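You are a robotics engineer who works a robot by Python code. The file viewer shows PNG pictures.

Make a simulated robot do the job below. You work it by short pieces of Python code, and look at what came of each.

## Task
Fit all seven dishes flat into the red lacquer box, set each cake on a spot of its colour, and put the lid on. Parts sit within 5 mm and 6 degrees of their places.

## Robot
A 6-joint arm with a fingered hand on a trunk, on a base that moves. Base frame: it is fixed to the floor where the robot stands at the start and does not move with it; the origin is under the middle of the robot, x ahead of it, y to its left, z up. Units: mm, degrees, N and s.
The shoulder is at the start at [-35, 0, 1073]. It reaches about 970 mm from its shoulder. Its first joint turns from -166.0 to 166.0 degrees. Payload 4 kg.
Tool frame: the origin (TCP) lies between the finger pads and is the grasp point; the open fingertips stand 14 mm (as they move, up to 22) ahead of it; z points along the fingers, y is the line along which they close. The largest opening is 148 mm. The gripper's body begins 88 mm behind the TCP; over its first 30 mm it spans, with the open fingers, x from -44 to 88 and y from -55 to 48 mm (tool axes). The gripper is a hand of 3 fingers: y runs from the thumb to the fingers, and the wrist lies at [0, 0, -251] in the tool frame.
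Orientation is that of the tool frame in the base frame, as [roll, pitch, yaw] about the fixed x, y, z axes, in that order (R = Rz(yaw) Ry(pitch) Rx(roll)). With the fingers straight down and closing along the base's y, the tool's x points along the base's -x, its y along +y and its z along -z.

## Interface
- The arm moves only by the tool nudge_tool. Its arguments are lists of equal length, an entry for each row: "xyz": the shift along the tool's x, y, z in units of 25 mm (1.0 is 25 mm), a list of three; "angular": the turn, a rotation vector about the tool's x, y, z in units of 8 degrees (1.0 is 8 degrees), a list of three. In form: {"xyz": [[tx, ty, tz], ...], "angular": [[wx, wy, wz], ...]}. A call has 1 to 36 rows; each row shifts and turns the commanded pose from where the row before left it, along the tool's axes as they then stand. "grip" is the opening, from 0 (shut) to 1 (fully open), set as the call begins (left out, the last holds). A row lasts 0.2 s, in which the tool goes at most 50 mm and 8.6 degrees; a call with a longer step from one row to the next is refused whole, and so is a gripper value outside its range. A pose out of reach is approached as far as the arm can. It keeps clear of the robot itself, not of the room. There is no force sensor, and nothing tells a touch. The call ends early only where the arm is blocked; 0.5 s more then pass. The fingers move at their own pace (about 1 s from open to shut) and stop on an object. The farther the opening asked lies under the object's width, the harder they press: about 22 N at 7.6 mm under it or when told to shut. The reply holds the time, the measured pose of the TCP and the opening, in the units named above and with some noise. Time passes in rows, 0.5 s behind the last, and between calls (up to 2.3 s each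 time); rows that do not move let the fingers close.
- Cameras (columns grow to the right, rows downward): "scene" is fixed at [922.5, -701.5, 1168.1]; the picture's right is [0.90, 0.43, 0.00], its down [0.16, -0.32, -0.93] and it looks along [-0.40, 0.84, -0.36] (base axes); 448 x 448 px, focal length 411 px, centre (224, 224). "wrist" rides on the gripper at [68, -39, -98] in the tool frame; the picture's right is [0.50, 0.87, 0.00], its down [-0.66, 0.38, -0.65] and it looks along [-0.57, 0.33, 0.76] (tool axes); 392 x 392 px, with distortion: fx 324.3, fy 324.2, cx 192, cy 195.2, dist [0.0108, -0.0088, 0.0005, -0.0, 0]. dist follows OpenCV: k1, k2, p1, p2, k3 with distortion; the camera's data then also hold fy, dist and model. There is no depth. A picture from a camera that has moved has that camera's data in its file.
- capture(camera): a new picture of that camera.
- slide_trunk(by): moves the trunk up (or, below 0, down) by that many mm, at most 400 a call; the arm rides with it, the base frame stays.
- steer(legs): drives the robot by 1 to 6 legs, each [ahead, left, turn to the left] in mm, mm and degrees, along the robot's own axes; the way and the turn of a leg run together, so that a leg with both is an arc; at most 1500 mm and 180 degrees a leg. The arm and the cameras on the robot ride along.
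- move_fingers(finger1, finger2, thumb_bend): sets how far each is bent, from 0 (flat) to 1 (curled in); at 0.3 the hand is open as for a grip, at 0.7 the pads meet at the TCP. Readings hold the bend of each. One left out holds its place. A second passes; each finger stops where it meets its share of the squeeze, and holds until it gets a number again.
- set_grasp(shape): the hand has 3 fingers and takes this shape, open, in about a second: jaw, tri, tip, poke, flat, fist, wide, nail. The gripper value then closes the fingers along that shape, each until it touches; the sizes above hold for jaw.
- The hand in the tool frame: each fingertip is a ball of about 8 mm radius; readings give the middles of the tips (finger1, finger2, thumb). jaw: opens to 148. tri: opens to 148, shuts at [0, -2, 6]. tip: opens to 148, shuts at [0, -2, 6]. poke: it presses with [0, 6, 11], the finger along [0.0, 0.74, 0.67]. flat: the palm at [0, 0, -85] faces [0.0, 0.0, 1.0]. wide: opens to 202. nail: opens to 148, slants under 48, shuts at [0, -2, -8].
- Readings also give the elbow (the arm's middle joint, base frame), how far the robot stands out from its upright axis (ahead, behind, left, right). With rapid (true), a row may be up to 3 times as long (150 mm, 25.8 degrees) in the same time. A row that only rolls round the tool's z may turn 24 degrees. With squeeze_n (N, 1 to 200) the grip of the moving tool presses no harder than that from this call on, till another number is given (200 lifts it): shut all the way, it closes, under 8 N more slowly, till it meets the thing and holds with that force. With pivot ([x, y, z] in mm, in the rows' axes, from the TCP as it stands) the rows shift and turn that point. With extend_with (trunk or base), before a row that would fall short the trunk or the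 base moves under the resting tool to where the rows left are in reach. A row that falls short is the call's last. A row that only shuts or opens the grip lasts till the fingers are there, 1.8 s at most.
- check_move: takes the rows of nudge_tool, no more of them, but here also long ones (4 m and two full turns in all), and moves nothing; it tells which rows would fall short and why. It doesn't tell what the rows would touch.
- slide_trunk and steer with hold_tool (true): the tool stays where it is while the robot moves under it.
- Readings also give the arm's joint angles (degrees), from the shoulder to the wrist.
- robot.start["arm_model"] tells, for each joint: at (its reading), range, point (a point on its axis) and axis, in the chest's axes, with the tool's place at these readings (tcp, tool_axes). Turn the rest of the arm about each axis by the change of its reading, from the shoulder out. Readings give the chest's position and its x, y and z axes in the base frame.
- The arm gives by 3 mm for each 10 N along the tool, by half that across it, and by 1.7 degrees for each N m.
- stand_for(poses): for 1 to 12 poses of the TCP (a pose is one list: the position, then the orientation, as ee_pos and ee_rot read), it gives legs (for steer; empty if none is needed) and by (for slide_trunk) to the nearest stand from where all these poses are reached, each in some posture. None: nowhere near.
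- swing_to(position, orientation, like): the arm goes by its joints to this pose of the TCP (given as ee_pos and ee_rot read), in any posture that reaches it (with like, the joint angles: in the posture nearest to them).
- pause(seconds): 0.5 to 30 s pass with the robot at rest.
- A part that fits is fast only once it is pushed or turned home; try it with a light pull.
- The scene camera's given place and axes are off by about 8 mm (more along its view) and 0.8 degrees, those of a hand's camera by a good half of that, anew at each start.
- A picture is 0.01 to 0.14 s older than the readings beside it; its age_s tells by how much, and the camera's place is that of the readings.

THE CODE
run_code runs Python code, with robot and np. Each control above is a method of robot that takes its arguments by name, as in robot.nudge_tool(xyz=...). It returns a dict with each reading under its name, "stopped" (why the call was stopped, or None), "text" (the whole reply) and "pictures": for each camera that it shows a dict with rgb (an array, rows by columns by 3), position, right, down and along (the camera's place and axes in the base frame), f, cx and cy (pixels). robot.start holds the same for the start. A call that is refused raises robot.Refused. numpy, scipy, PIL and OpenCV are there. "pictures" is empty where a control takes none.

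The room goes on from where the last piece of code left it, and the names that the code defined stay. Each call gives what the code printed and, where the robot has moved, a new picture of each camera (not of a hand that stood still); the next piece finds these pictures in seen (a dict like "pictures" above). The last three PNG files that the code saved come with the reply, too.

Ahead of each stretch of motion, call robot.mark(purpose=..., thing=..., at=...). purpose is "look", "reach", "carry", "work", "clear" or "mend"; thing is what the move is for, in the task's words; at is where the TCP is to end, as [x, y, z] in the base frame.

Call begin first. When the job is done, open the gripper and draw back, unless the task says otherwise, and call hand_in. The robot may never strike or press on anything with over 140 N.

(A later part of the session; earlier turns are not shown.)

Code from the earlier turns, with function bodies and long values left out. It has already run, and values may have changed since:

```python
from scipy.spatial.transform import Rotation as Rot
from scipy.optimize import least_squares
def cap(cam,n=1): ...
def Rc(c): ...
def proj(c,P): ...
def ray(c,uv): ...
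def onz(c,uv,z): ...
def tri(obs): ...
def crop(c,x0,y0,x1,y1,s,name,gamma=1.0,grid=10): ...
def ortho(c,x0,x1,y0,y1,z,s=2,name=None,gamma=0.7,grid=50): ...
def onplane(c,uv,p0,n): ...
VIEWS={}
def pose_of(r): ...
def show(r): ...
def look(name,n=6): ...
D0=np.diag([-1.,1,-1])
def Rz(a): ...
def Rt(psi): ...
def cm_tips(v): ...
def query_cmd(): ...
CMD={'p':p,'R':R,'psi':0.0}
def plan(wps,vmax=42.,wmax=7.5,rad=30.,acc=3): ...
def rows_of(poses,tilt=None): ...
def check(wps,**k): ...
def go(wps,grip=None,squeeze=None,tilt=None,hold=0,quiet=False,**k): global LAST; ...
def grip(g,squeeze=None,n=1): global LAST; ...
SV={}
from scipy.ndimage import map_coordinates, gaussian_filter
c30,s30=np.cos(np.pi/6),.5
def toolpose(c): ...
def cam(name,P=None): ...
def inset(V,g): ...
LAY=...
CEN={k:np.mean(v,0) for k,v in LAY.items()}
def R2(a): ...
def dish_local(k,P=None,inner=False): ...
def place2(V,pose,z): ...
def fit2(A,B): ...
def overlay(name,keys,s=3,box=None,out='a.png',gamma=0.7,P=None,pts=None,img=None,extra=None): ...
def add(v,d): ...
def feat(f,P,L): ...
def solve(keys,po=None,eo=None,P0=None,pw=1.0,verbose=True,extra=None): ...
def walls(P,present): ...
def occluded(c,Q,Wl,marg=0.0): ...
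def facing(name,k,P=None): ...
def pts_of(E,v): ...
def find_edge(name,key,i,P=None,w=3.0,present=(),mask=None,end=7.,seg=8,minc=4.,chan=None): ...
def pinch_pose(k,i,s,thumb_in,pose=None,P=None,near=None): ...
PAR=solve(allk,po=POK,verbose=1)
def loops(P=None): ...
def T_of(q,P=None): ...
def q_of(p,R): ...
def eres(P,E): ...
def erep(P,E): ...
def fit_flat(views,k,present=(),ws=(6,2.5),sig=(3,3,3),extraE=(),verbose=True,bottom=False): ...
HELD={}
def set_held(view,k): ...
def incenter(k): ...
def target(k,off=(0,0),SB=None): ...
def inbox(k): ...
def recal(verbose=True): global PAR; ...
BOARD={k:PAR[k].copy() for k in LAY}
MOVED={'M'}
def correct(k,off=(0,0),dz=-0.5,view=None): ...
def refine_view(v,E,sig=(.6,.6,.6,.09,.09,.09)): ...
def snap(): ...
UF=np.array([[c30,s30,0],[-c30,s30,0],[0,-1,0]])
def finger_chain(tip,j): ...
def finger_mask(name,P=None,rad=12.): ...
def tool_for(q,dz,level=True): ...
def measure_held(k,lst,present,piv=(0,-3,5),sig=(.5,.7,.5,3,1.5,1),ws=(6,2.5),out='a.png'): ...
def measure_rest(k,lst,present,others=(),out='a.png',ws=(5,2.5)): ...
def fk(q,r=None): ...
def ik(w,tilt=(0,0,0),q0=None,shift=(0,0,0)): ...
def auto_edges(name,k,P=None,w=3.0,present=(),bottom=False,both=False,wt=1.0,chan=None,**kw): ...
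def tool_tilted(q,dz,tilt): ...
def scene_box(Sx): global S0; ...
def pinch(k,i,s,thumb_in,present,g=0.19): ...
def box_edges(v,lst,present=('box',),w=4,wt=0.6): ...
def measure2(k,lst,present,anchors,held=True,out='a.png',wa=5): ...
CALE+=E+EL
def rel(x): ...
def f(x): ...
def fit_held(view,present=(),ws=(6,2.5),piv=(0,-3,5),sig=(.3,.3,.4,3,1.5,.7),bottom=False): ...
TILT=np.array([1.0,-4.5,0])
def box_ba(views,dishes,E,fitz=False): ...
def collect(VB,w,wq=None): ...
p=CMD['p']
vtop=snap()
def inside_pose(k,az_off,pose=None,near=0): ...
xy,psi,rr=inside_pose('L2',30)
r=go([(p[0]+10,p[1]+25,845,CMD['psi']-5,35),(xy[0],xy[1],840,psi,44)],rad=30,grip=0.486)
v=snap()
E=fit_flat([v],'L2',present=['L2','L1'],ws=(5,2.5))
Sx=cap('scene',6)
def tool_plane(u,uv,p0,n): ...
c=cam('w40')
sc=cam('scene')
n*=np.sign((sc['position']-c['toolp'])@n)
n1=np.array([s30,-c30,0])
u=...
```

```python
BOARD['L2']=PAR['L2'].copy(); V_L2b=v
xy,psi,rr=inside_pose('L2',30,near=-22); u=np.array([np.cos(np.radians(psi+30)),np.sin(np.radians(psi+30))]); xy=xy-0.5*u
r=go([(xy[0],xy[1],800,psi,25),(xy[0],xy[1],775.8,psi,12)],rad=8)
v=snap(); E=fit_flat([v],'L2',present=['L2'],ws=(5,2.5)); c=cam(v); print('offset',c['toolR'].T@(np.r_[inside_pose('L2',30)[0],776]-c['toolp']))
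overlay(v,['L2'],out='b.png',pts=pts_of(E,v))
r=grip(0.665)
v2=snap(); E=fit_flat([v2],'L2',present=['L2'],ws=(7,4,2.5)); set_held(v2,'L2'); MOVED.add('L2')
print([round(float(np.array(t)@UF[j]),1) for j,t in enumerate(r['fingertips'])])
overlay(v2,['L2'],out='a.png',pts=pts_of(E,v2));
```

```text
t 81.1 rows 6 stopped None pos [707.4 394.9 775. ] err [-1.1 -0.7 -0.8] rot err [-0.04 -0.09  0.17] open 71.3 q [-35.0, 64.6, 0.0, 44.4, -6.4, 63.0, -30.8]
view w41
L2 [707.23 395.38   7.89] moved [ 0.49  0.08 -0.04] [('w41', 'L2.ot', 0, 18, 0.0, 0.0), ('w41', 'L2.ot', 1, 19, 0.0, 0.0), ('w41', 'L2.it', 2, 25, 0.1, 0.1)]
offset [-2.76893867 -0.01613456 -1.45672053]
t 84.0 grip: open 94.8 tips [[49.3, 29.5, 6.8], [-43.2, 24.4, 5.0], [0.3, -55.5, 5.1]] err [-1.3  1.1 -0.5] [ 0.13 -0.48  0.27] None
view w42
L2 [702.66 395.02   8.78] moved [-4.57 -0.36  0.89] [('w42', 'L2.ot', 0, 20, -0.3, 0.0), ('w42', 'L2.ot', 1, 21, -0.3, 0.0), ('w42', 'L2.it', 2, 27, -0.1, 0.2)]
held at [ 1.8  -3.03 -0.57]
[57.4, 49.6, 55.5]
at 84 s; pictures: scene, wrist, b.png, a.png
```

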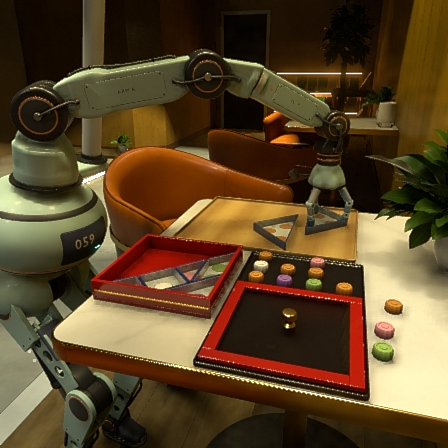

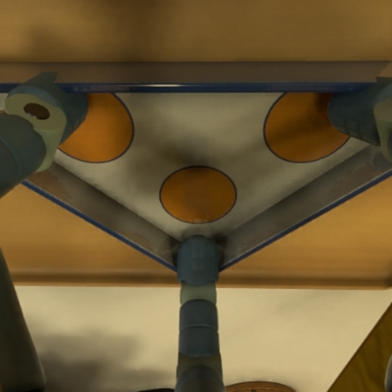

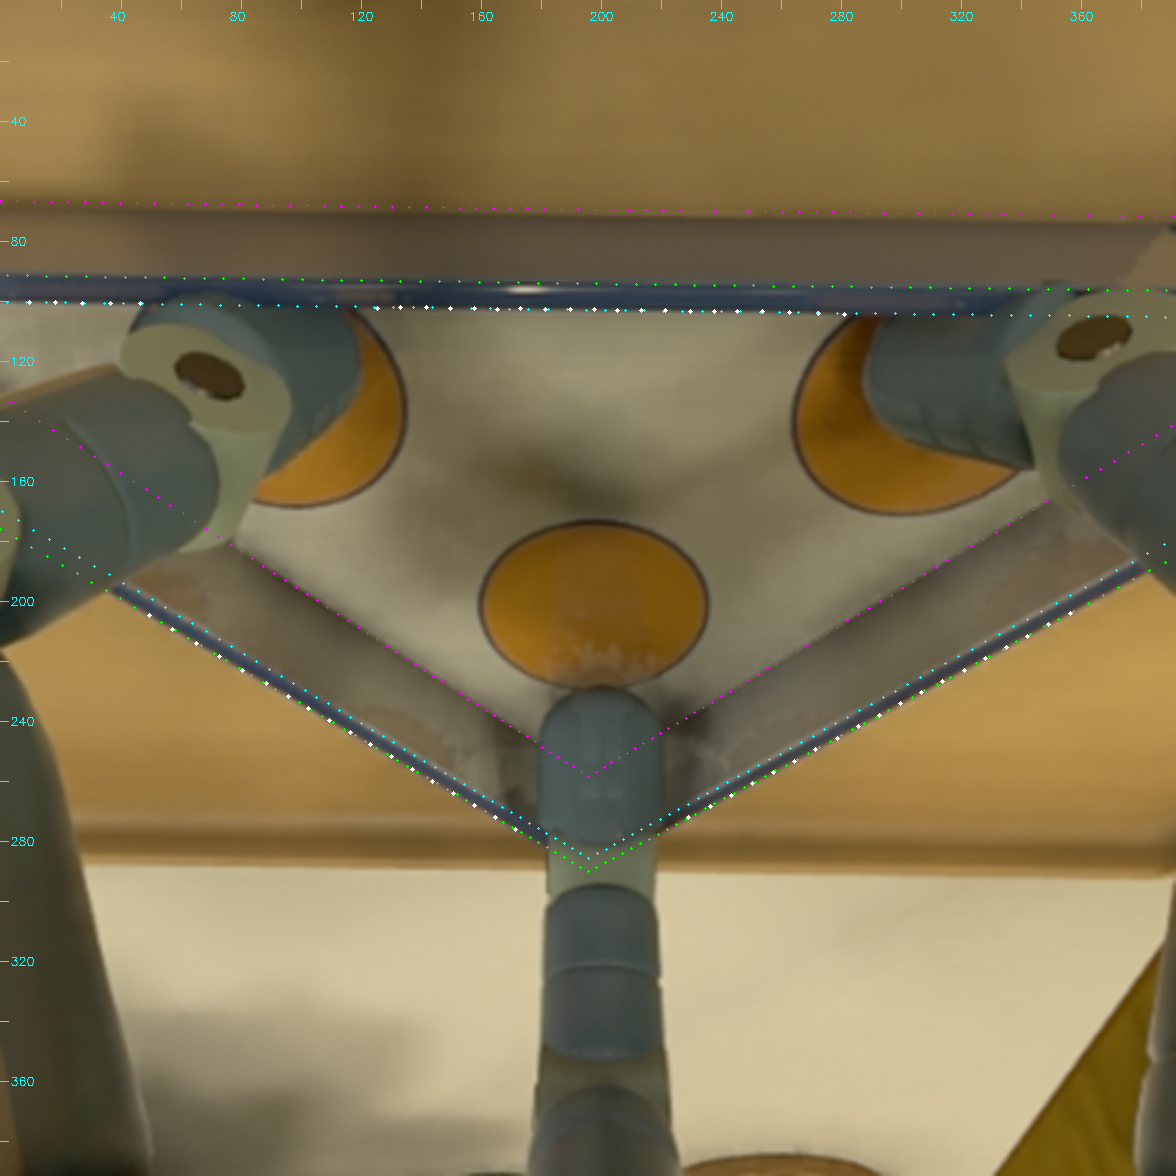

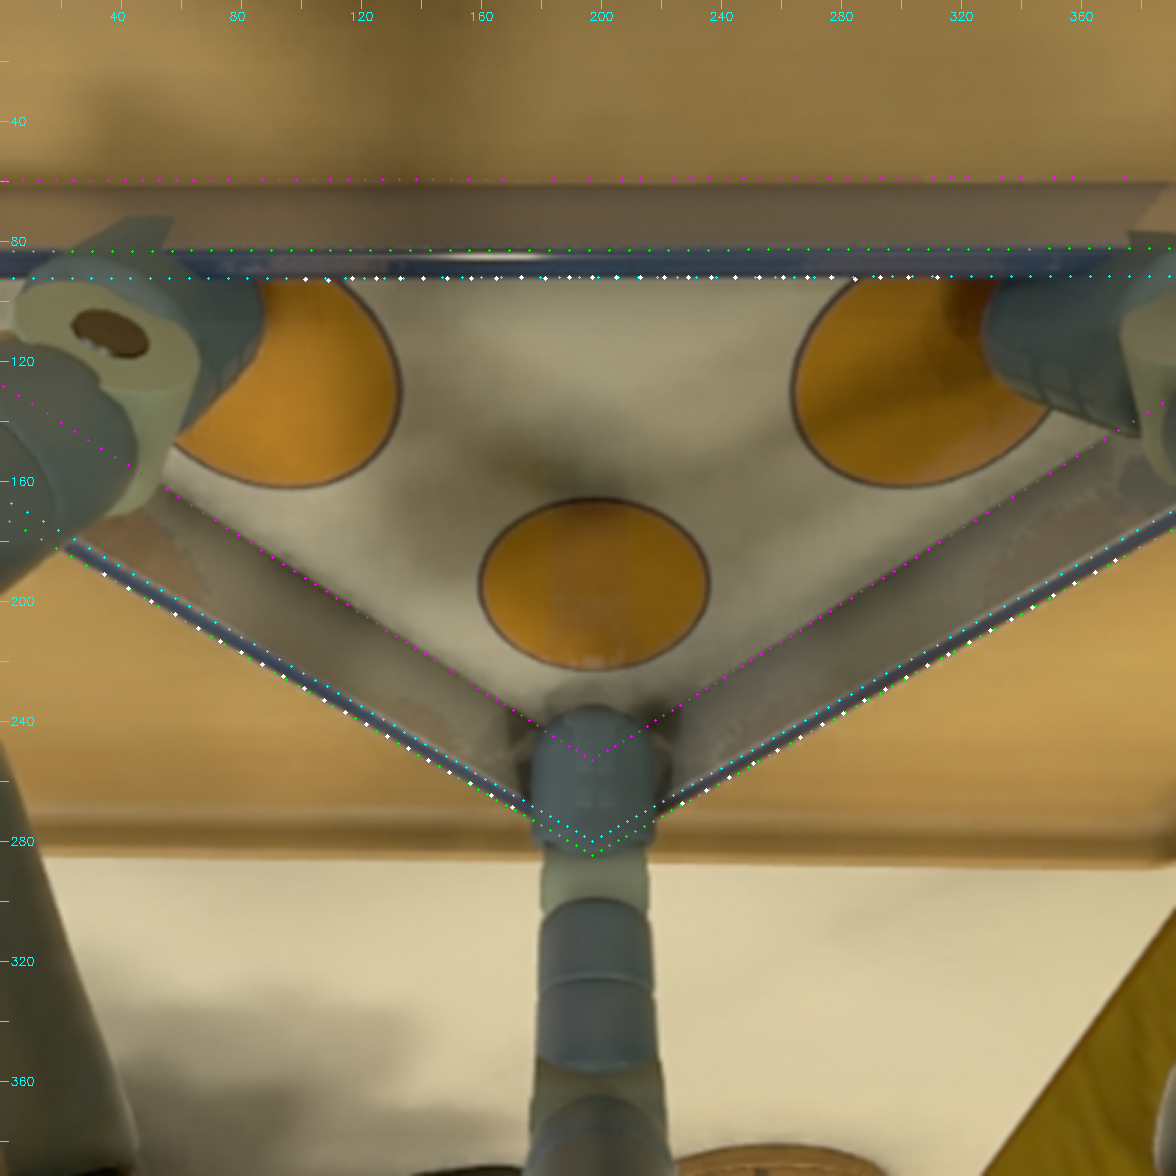

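```python
robot.mark(purpose='carry',thing='large triangle dish',at=list(tool_for(target('L2'),0)[0][:3]))
p=CMD['p']; r=go([(p[0],p[1],p[2]+14,CMD['psi'],6)],acc=2); print(r['fingertips'])
v=snap(); E=fit_held(v,piv=(0,0,5),ws=(8,4,2.5),sig=(1,1,3,3,3,1),bottom=False); print((loops()['L2.ob'][:,2]-755.3).round(1))
overlay(v,['L2'],out='a.png',pts=pts_of(E,v));
```

```text
t 85.3 rows 4 stopped None pos [707.  394.9 787.5] err [-1.5 -0.7 -2.3] rot err [-0.04 -0.09  0.07] open 95.6 q [-35.1, 63.4, 0.0, 44.8, -6.3, 63.9, -30.9]
[[49.3, 27.3, 5.6], [-46.1, 25.0, 7.4], [0.3, -55.5, 5.1]]
view w43
slip [-0.06 -0.63  3.6   3.31 -0.    0.24] pose [705.2  393.21   8.58 785.23  -3.29   1.47] [('w43', 'L2.ot', 0, 26, 0.0, 0.0), ('w43', 'L2.ot', 1, 28, 0.0, 0.0), ('w43', 'L2.it', 2, 36, 0.1, 0.2)]
[16.1  6.8  4.7]
at 85 s; pictures: scene, wrist, a.png
```

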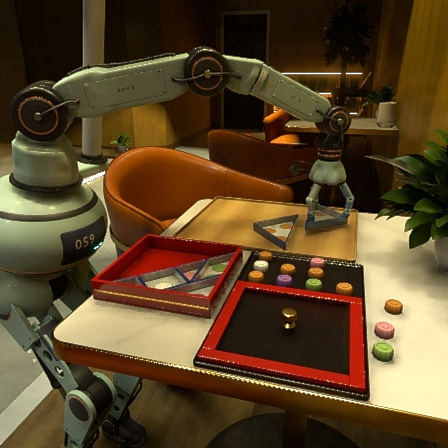

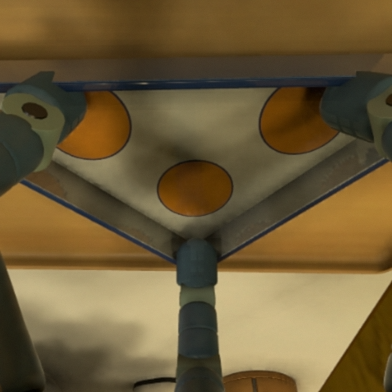

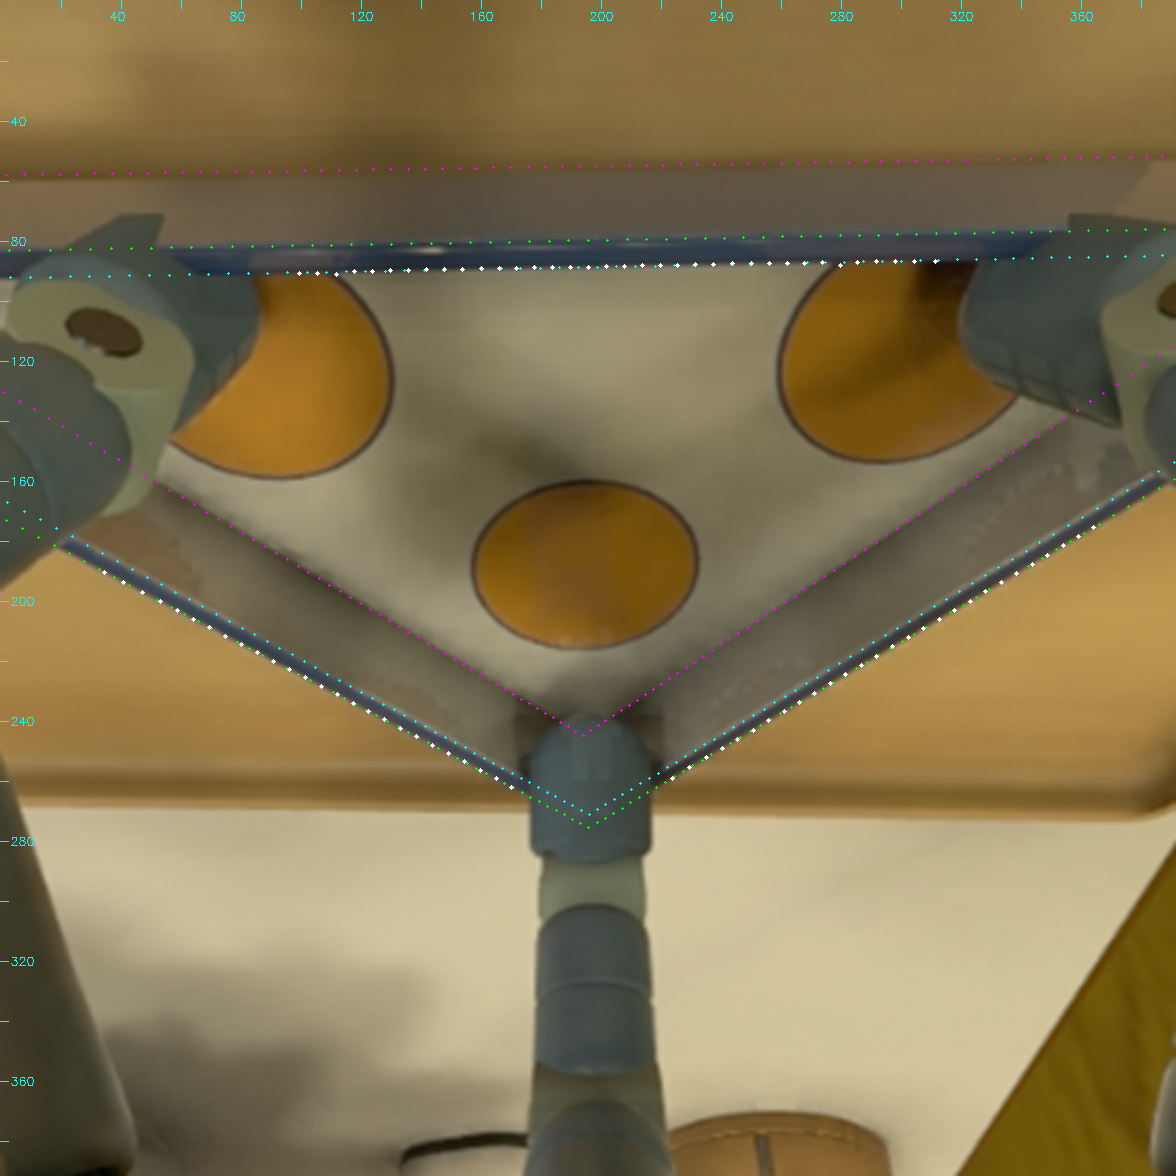

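```python
LAST=robot.pause(seconds=3); print(LAST['fingertips'],LAST['opening'],LAST['bend'])
v=snap(); E=fit_held(v,piv=(0,0,5),ws=(6,2.5),sig=(1,1,3,3,3,1),bottom=False); print((loops()['L2.ob'][:,2]-755.3).round(1))
def rim_depth():
    out=[]
    for t in LAST['fingertips']:
        q=HELD['R'].T@(np.array(t)-HELD['p']); out.append(q.round(1).tolist())
    return out
print('tips in dish frame',rim_depth()); print(dish_local('L2',None,True))
```

```text
[[50.5, 28.7, 5.3], [-44.8, 26.2, 5.9], [0.2, -56.7, 6.7]] 96.6 [0.43, 0.46, 0.43]
view w44
slip [ 0.72  1.4   1.08 -1.51  0.15 -0.05] pose [705.05 394.71   8.63 784.47  -1.84   1.03] [('w44', 'L2.ot', 0, 26, -0.0, 0.1), ('w44', 'L2.ot', 1, 28, -0.0, 0.1), ('w44', 'L2.it', 2, 37, 0.1, 0.2)]
[12.4  6.8  6.1]
tips in dish frame [[-25.8, 50.8, -0.5], [55.1, 0.3, -0.5], [-25.7, -48.2, -4.6]]
[[ -32.96473904 -101.07863652]
 [  68.11389748    0.        ]
 [ -32.96473904  101.07863652]]
at 88 s; pictures: scene, wrist
```

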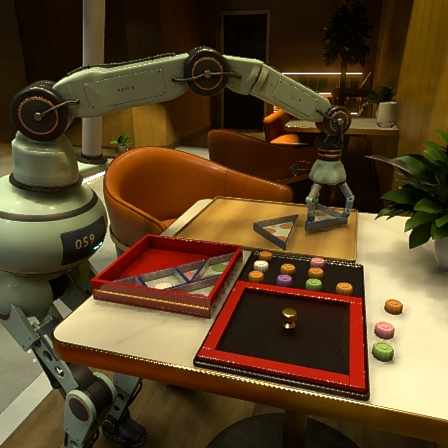

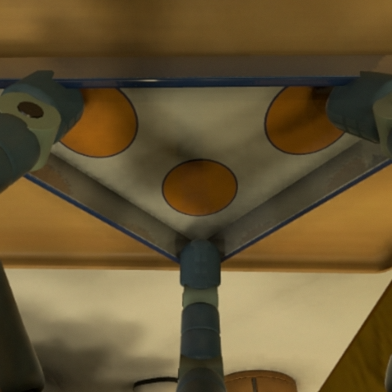

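```python
robot.mark(purpose='mend',thing='large triangle dish',at=[CMD['p'][0],CMD['p'][1],779])
p=CMD['p']; r=go([(p[0],p[1],p[2]-10.5,CMD['psi'],6)],acc=2); print(r['fingertips'])
r=grip(0.19)
v=snap(); PAR['L2']=PAR['L2'][:3].copy(); E=fit_flat([v],'L2',present=['L2'],ws=(8,4,2.5)); overlay(v,['L2'],out='a.png',pts=pts_of(E,v));
xy,psi=pinch_pose('L2',1,0.335,True); print(xy,psi,ik([xy[0],xy[1],776,psi]))
```

```text
t 89.3 rows 3 stopped None pos [707.3 395.1 781.8] err [-1.2 -0.5  2.5] rot err [ 0.59 -0.13  0.27] open 98.5 q [-34.9, 63.9, 0.0, 44.8, -5.8, 63.0, -31.3]
[[50.5, 28.7, 5.3], [-44.8, 26.2, 5.9], [-0.2, -57.8, 6.0]]
t 90.0 grip: open 66.5 tips [[35.6, 20.9, 6.6], [-34.4, 20.5, 6.6], [-0.2, -42.6, 6.5]] err [-1.6 -1.2 -0.5] [-0.04 -0.09  0.17] None
view w45
L2 [703.02 394.85   8.46] moved [-2.03  0.14 -0.17] [('w45', 'L2.ot', 0, 16, -0.7, 0.0), ('w45', 'L2.ot', 1, 17, -0.6, 0.0), ('w45', 'L2.it', 2, 44, -0.1, 0.2)]
[734.47053978 437.52013077] -36.53968684073723 (array([-36.5,  80. ,   0. ,  12.1,  -5.9,  78.4, -16.6]), 14.3)
at 90 s; pictures: scene, wrist, a.png
```

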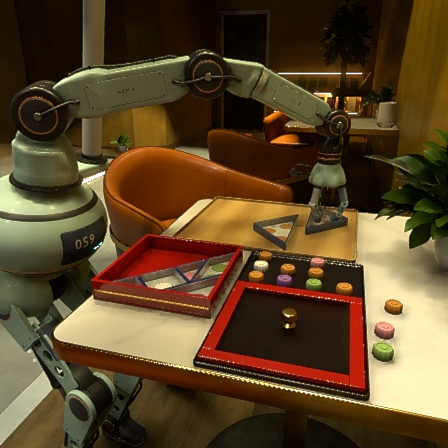

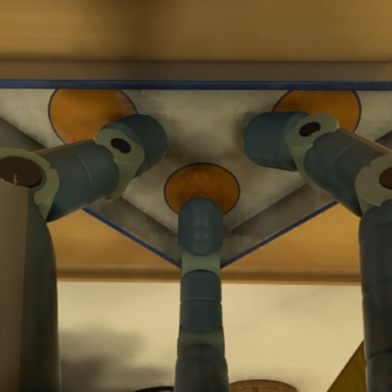

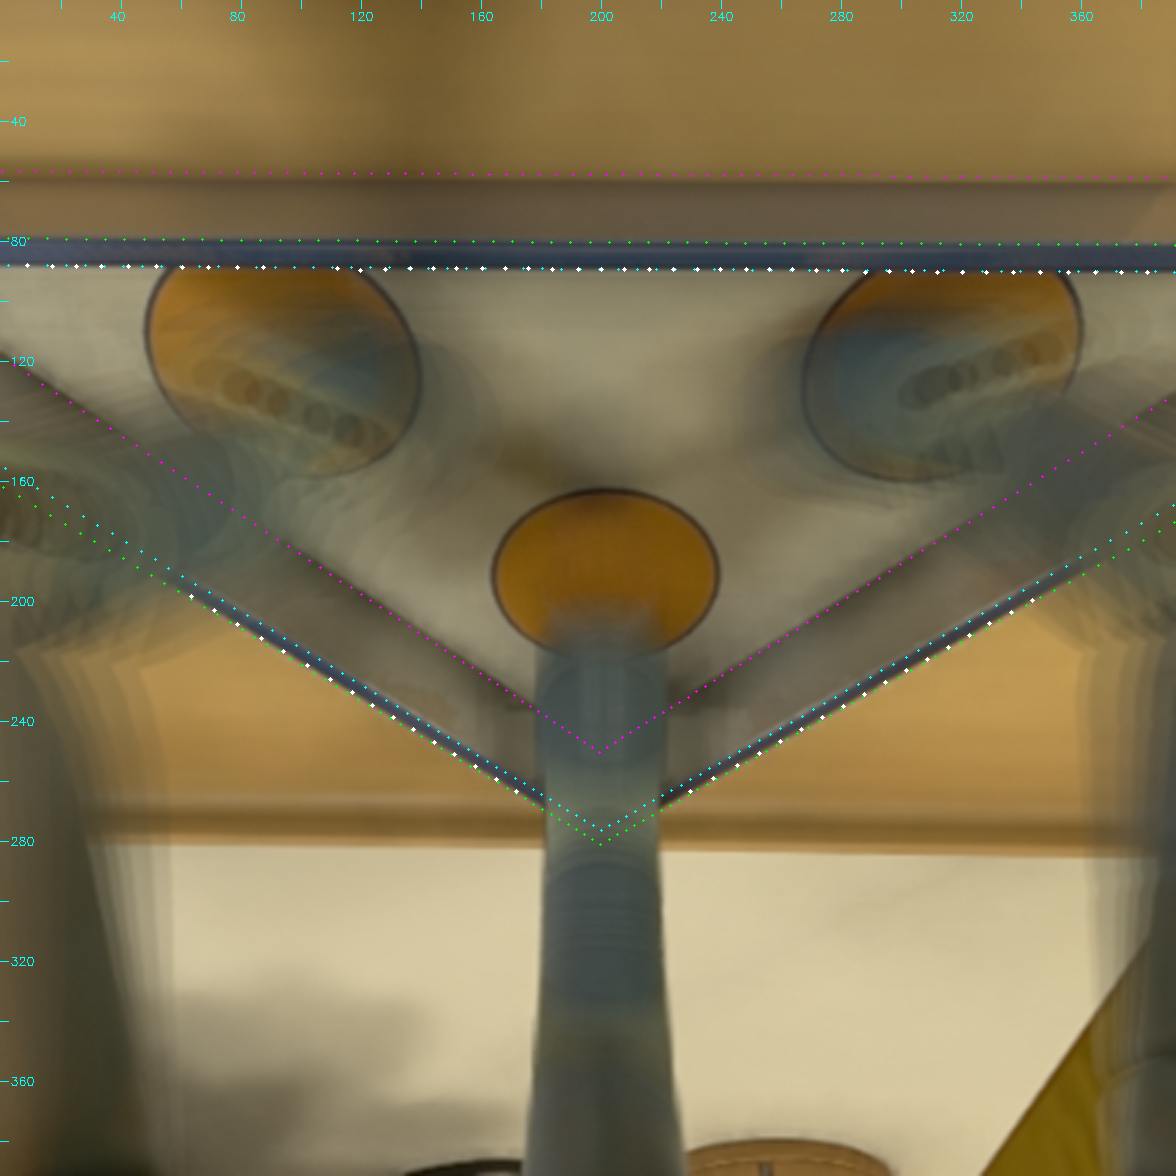

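```python
BOARD['L2']=PAR['L2'].copy(); CALE=[e for e in CALE if not e[1].startswith('L2')]
robot.mark(purpose='mend',thing='large triangle dish',at=[734,437,776])
p=CMD['p']; r=go([(p[0],p[1],815,-30,20)],acc=2)
r=robot.steer(legs=[[32,25,0]]); LAST=r; show(r)
def resync():
    p,R=query_cmd(); u=q_of(p,R@D0); psi=(u[2]-CMD['psi']+180)%360-180+CMD['psi']; CMD.update(p=p,R=R,psi=psi); print('cmd',p.round(1),round(psi,2),u[4:].round(2))
resync()
v=snap(); E=fit_flat([v],'L2',present=['L2'],ws=(8,4,2.5)); overlay(v,['L2'],out='a.png',pts=pts_of(E,v));
xy,psi=pinch_pose('L2',1,0.335,True); print(xy,psi,ik([xy[0],xy[1],776,psi]))
wq=list(pinch_pose('L2',1,.335,True,pose=target('L2'),near=-35)); print('place',wq,ik([*wq[0],779,wq[1]],q0=[5,25,0,134,0,12,-60]),ik([*wq[0],830,wq[1]],q0=[5,25,0,134,0,12,-60]))
```

```text
t 91.5 rows 3 stopped None pos [707.5 395.4 814.7] err [-1.  -0.2 -0.3] rot err [ 0.02 -0.36  0.1 ] open 27.0 q [-35.3, 61.0, 0.0, 45.3, -6.3, 65.7, -22.8]
{'time_s': 92.8, 'stopped': None, 'ee_pos': [740.5, 421.4, 813.6], 'ee_rot': [-180.0, 0.1, 150.0], 'opening': 27.0, 'fingertips': [[18.4, 10.8, 6.0], [-19.6, 11.6, 6.1], [-0.1, -22.5, 5.9]], 'joint angles': [-35.3, 61.5, 0.0, 44.1, -6.2, 66.6, -23.0], 'robot x, y, heading': [203.4, 27.3, -0.3], 'chest position': [138.9, 23.7, 1078.1]}
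cmd [739.8 420.3 814.2] -29.91 [-0.11  0.02]
view w46
L2 [704.11 395.9    8.27] moved [ 1.09  1.05 -0.19] [('w46', 'L2.ot', 0, 9, -0.0, 0.0), ('w46', 'L2.ot', 1, 27, -0.0, 0.1)]
[735.70195355 438.46158436] -36.732182620445684 (array([-36.4,  67.2,   0. ,  38.9,  -6.3,  66.1, -14.9]), 0.0)
place [array([456.86284129, -19.88186824]), np.float64(-35.624797076313826)] (array([  8.2,  22. ,   0. , 144.2,  19. ,   4.3, -81.7]), 0.0) (array([  8.5,  11.9,   0. , 144.8,   6.1,  13.8, -68.9]), 0.0)
at 93 s; pictures: scene, wrist, a.png
```

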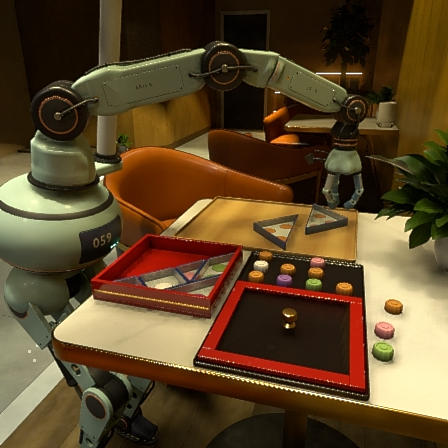

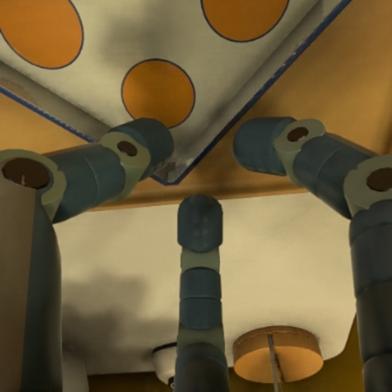

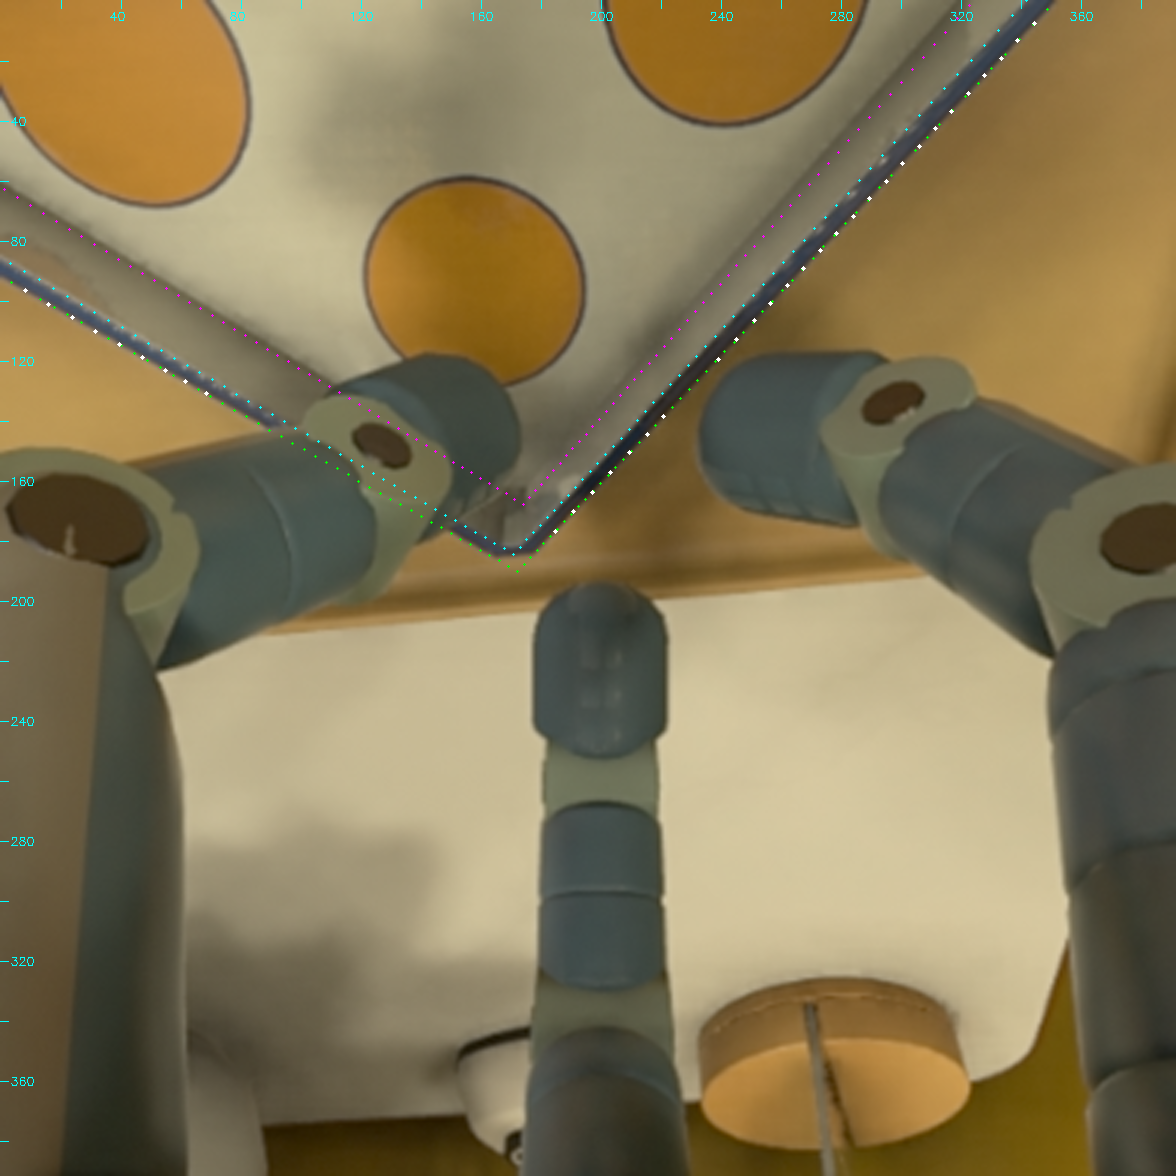

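```python
robot.mark(purpose='reach',thing='large triangle dish',at=[736,438,775])
ZP=775.3
v,E,o=pinch('L2',1,0.343,True,['L2'])
overlay(v,['L2'],out='b.png',pts=pts_of(E,v))
if abs(o[1])<2.5:
    r=grip(0.0); v2=snap(); E=fit_flat([v2],'L2',ws=(8,4,2.5)); set_held(v2,'L2'); overlay(v2,['L2'],out='a.png',pts=pts_of(E,v2)); print(rim_depth())
```

```text
pinch at [734.72231817 439.1926384 ] -36.732182620445684
t 94.0 rows 5 stopped None pos [735.2 439.9 775.2] err [ 0.5  0.7 -0.1] rot err [-0.24  0.18  0.03] open 27.0 q [-36.5, 67.6, 0.0, 38.3, -6.3, 66.5, -14.8]
view w47
L2 [705.89 394.4    8.39] moved [ 1.78 -1.5   0.12] [('w47', 'L2.ot', 0, 5, 0.0, 0.0), ('w47', 'L2.ot', 1, 29, -0.0, 0.1)]
wall offset in tool [-2.34 -0.49  0.53] 0.12
t 95.7 grip: open 2.5 tips [[5.2, 4.3, 5.5], [-4.7, 4.4, 5.6], [0.1, -9.1, 5.3]] err [ 0.4  0.5 -0.2] [-0.24  0.18  0.03] None
view w48
L2 [705.48 396.29   8.52] moved [-0.4   1.89  0.13] [('w48', 'L2.ot', 1, 26, 0.0, 0.0), ('w48', 'L2.it', 2, 5, -0.0, 0.0)]
held at [ -2.26 -52.01  -0.16]
[[34.7, 45.0, -5.9], [41.7, 38.0, -6.0], [28.8, 31.9, -5.6]]
at 96 s; pictures: scene, wrist, b.png, a.png
```

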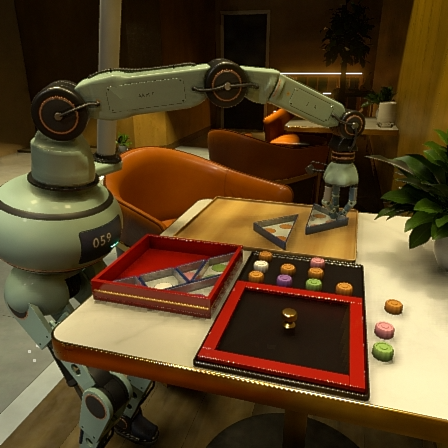

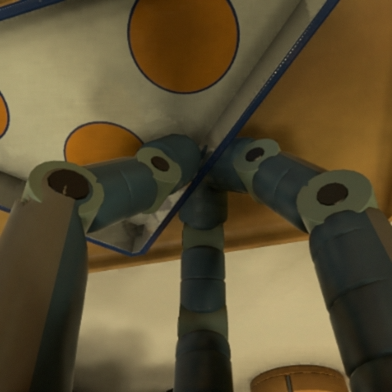

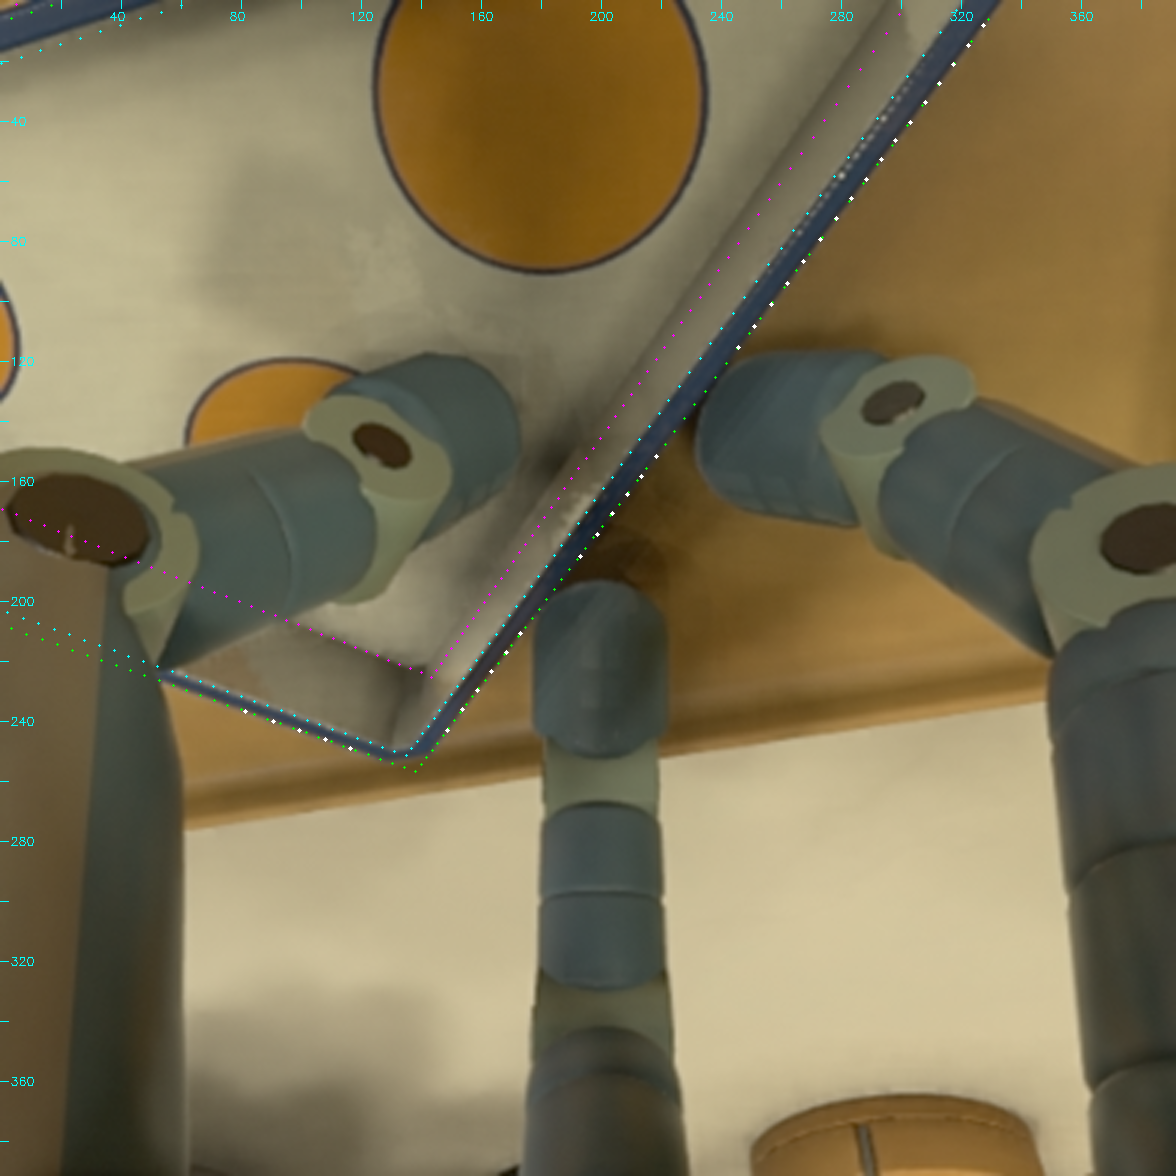

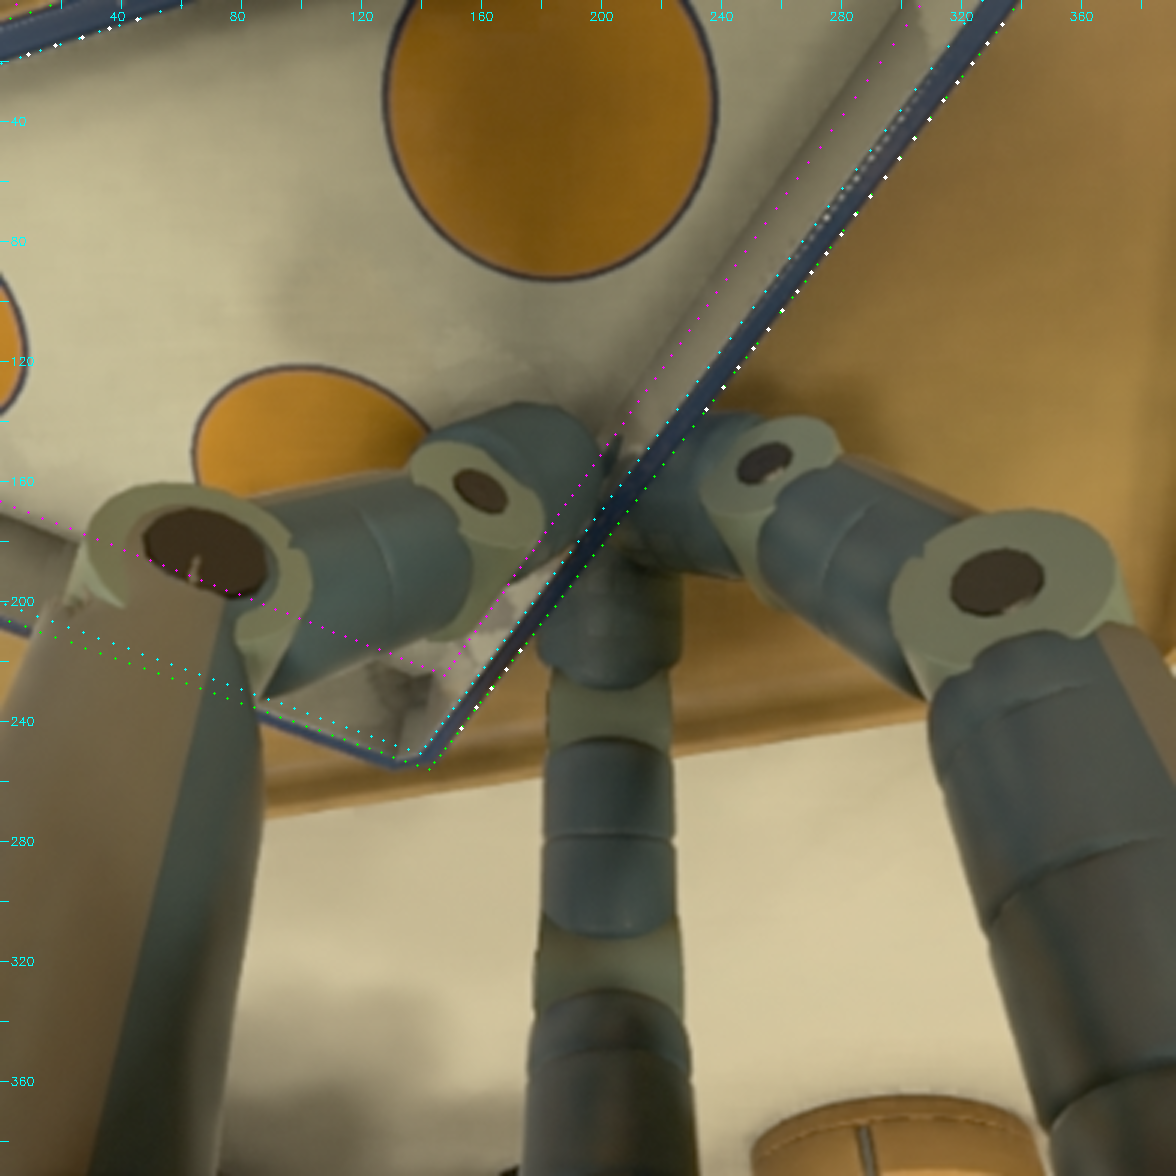

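```python
SP={'rs':17.0,'dep':17.8}
SPOT={'L':[np.array([22.,0]),np.array([-12.,-40]),np.array([-12.,40])]}
def spot_world(k,loc,P=None,n=48,rs=None,dep=None):
    P=P or PAR; p,R=T_of(P[k],P); a=np.linspace(0,2*np.pi,n,endpoint=False); rs=rs or SP['rs']; dep=dep or SP['dep']
    return np.c_[loc[0]+rs*np.cos(a),loc[1]+rs*np.sin(a),np.full(n,-dep)]@R.T+p, R@np.r_[loc,-dep]+p
def find_ring(u,k,loc,w=4,present=None,n=48):
    c=cam(u); Q,C=spot_world(k,loc,n=n); m=finger_mask(u); H=392
    ok=((Q-c['position'])@c['along']>0.7*np.linalg.norm(Q-c['position'],axis=1))&~occluded(c,Q,walls(PAR,present or [k]),2.0)
    uv=proj(c,Q); t=np.roll(uv,-1,0)-np.roll(uv,1,0); t/=np.linalg.norm(t,axis=1)[:,None]; nn=np.c_[t[:,1],-t[:,0]]
    ok&=(uv.min(1)>w+3)&(uv.max(1)<H-w-4); ui=np.clip(uv.round().astype(int),0,H-1); ok&=m[ui[:,1],ui[:,0]]==0
    g=c['rgb'][:,:,0]; offs=np.arange(-w-2,w+2.01,0.25); out=[]
    for i in np.where(ok)[0]:
        pp=uv[i]+offs[:,None,None]*nn[i]+np.array([-1,0,1])[None,:,None]*t[i]
        pr=gaussian_filter(map_coordinates(g,[pp[...,1],pp[...,0]],order=1).mean(1),1.2); s=np.minimum(pr[16:],pr[:-16])*0+0.5*(pr[16:]+pr[:-16])-pr[8:-8]; s=np.where(np.minimum(pr[16:],pr[:-16])>pr[8:-8]+2,s,0); j=int(np.argmax(s))
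        if 0<j<len(s)-1 and s[j]>5: out.append(uv[i]+offs[8+j]*nn[i])
    return np.array(out).reshape(-1,2)
def ring_res(u,k,loc,uv,P=None,rs=None,dep=None):
    P=P or PAR; c=cam(u,P); p,R=T_of(P[k],P); C=R@np.r_[loc,-(dep or SP['dep'])]+p
    X=onplane(c,uv,C,R[:,2]); return (np.linalg.norm(X-C,axis=1)-(rs or SP['rs']))*c['f']/np.linalg.norm(C-c['position'])*0.8
def guess_spot(u,k,uv):
    p,R=T_of(PAR[k]); X=onplane(cam(u),[uv],p-R[:,2]*SP['dep'],R[:,2])[0]; return (R.T@(X-p))[:2]
keepPAR={k:PAR[k].copy() for k in LAY}
SV_=[('w4','M',[(255,178)]),('w3','M',[(248,110)]),('w10','P',[(209,132),(258,64)]),('w18','S2',[(178,68)]),('w25','Q',[(136,58)]),('w32','S1',[(162,75)]),('w40','L2',[(198.5,132.7),(120,71),(280,74)]),('w41','L2',[(198,201),(93,131),(306,134)]),('w46','L2',[(158,93),(41,22),(245,0)])]
FIRST={'M':BOARD['M'],'P':BOARD['P'],'S2':BOARD['S2'],'Q':BOARD['Q'],'S1':BOARD['S1'],'L2':np.array([706.7,395.3,7.9])}
for u,k,cs in SV_:
    PAR[k]=(FIRST[k] if u!='w46' else np.array([704.1,395.9,8.3])).copy()[:3]; E=fit_flat([u],k,ws=(4,2.5),verbose=False)
    locs=[guess_spot(u,k,x) for x in cs]; rs=SP['rs']
    for w in (8,4,2.5):
        RG=[find_ring(u,k,l,w) for l in locs]
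        def f(x):
            P=dict(PAR); P[k]=x[:4]; return np.concatenate(eres(P,E)+[ring_res(u,k,x[6+2*i:8+2*i],g,P,x[4],x[5]) for i,g in enumerate(RG) if len(g)]+[[(x[3]-PAR['dd'][0])*0.2,(x[5]-17.8)*3]]+[(x[6:]-np.concatenate(locs))*0.01])
        s=least_squares(f,np.r_[PAR[k][:3],PAR[k][3] if len(PAR[k])>3 else PAR['dd'][0],rs,17.8,np.concatenate(locs)],loss='cauchy',f_scale=0.7); PAR[k]=s.x[:4]; rs=s.x[4]; locs=list(s.x[6:].reshape(-1,2))
    print(u,k,'z',s.x[3].round(1),'rs',rs.round(2),[l.round(1).tolist() for l in locs],[len(g) for g in RG],'incenter',((incenter(k)-CEN[k])*PAR['dd'][2]).round(1))
PAR.update(keepPAR)
```

```text
w4 M z 776.0 rs 17.77 [[4.2, -4.3]] [24] incenter [ 4.5 -4.5]
w3 M z 776.4 rs 17.73 [[4.4, -4.4]] [31] incenter [ 4.5 -4.5]
w10 P z 776.3 rs 17.88 [[0.3, -24.9], [-0.0, 25.1]] [37, 35] incenter [0. 0.]
w18 S2 z 775.9 rs 17.95 [[0.1, 4.4]] [38] incenter [0.  4.5]
w25 Q z 777.3 rs 18.01 [[-0.0, 0.0]] [48] incenter [0. 0.]
w32 S1 z 775.7 rs 17.93 [[-4.5, -0.0]] [36] incenter [-4.5  0. ]
w40 L2 z 775.2 rs 17.89 [[26.3, 0.0], [-11.7, -44.0], [-11.6, 44.1]] [48, 32, 34] incenter [8.9 0. ]
w41 L2 z 776.1 rs 17.94 [[26.5, 0.0], [-11.5, -43.9], [-11.5, 44.1]] [40, 14, 20] incenter [8.9 0. ]
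w46 L2 z 776.1 rs 17.91 [[26.3, 0.1], [-11.5, -44.0], [-11.7, 44.0]] [38, 26, 21] incenter [8.9 0. ]
at 96 s; pictures: none, as the robot has not moved
```

```python
SP['rs']=17.92
SPOT={'M':[(4.4,-4.4)],'P':[(0,-25),(0,25)],'S2':[(0,4.45)],'S1':[(-4.45,0)],'Q':[(0,0)],'L2':[(26.4,0),(-11.6,-44),(-11.6,44)],'L1':[(0,-26.4),(-44,11.6),(44,11.6)]}
SPOT={k:[np.array(a,float) for a in v_] for k,v_ in SPOT.items()}
def rings(u,k,w,present=None): return [(u,k,l,g) for l in SPOT[k] for g in [find_ring(u,k,l,w,present)] if len(g)>3]
def rres(P,RG): return [ring_res(u,k,l,g,P) for u,k,l,g in RG]
def fit_held(view,present=(),ws=(6,2.5),piv=(0,-3,5),sig=(.3,.3,.4,3,1.5,.7),bottom=False,x0=None):
    k=HELD['k']; c=cam(view); piv=np.array(piv,float)
    def rel(x):
        dR=Rot.from_rotvec(np.radians(x[3:])).as_matrix(); return piv+dR@(HELD['p']-piv)+x[:3],dR@HELD['R']
    def q(x):
        p,R=rel(x); return q_of(c['toolp']+c['toolR']@p,c['toolR']@R)
    x=np.zeros(6) if x0 is None else np.array(x0,float); PAR[k]=q(x)
    for w in ws:
        E=auto_edges(view,k,w=w,present=present,end=7,bottom=bottom,seg=6); RG=rings(view,k,w*1.3,list(present)+[k])
        def f(x):
            P=dict(PAR); P[k]=q(x); return np.concatenate([r*0.5 for r in eres(P,E)]+[r*0.6 for r in rres(P,RG)]+[x/np.array(sig)*0.3])
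        x=least_squares(f,x,loss='cauchy',f_scale=0.8).x; PAR[k]=q(x)
    print('slip',x.round(2),'pose',PAR[k].round(2),erep(PAR,E),[(len(r),round(float(np.median(r)),1),round(float(np.std(r)),1)) for r in rres(PAR,RG)])
    HELD['p'],HELD['R']=rel(x); return E+[(view,None,None,g[3],1) for g in RG]
E=fit_held('w48',ws=(5,3,2),sig=(3,3,3,.1,.1,1)); print(rim_depth())
robot.mark(purpose='carry',thing='large triangle dish',at=list(tool_for(target('L2'),0)[0][:3]))
p=CMD['p']; r=go([(p[0]-3,p[1]-3,p[2]+28,CMD['psi'],10)],acc=2); print(r['fingertips'])
v=snap(); E=fit_held(v,ws=(12,8,4,2.5),sig=(1,1,2,8,4,2),x0=[0,0,0,-4,0,0]); print(rim_depth(),(loops()['L2.ob'][:,2]-755.3).round(1))
overlay(v,['L2'],out='a.png',pts=pts_of(E,v));
```

```text
slip [-0.66 -0.65 -1.61 -0.17 -0.1   0.07] pose [705.57 395.4    8.45 777.57   0.08  -0.18] [('w48', 'L2.ot', 0, 3, 0.4, 0.1), ('w48', 'L2.ot', 1, 36, -0.1, 0.1), ('w48', 'L2.it', 2, 7, 0.2, 0.0)] [(18, 0.0, 0.1), (4, 0.3, 0.1), (33, 0.1, 0.1)]
[[34.7, 45.9, -7.5], [41.7, 38.9, -7.6], [28.8, 32.8, -7.2]]
t 97.0 rows 4 stopped None pos [730.  436.8 802.9] err [-1.7  0.6 -0.4] rot err [ 0.   -0.    0.03] open 2.5 q [-36.7, 63.1, 0.0, 43.0, -6.3, 66.2, -14.7]
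[[5.2, 4.3, 5.5], [-4.7, 4.4, 5.6], [0.1, -9.1, 5.3]]
view w49
slip [-0.1  -0.24 -0.03 -3.96 -0.12  0.04] pose [700.7  393.01   8.39 801.12   3.31  -2.62] [('w49', 'L2.ot', 0, 4, -0.0, 0.1), ('w49', 'L2.ot', 1, 36, -0.0, 0.1), ('w49', 'L2.it', 2, 6, -0.0, 0.0)] [(19, 0.0, 0.1), (10, 0.0, 0.1), (33, 0.0, 0.1)]
[[34.7, 46.1, -8.0], [41.8, 39.1, -8.2], [28.9, 33.0, -6.8]] [17.7 29.  28.6]
at 97 s; pictures: scene, wrist, a.png
```

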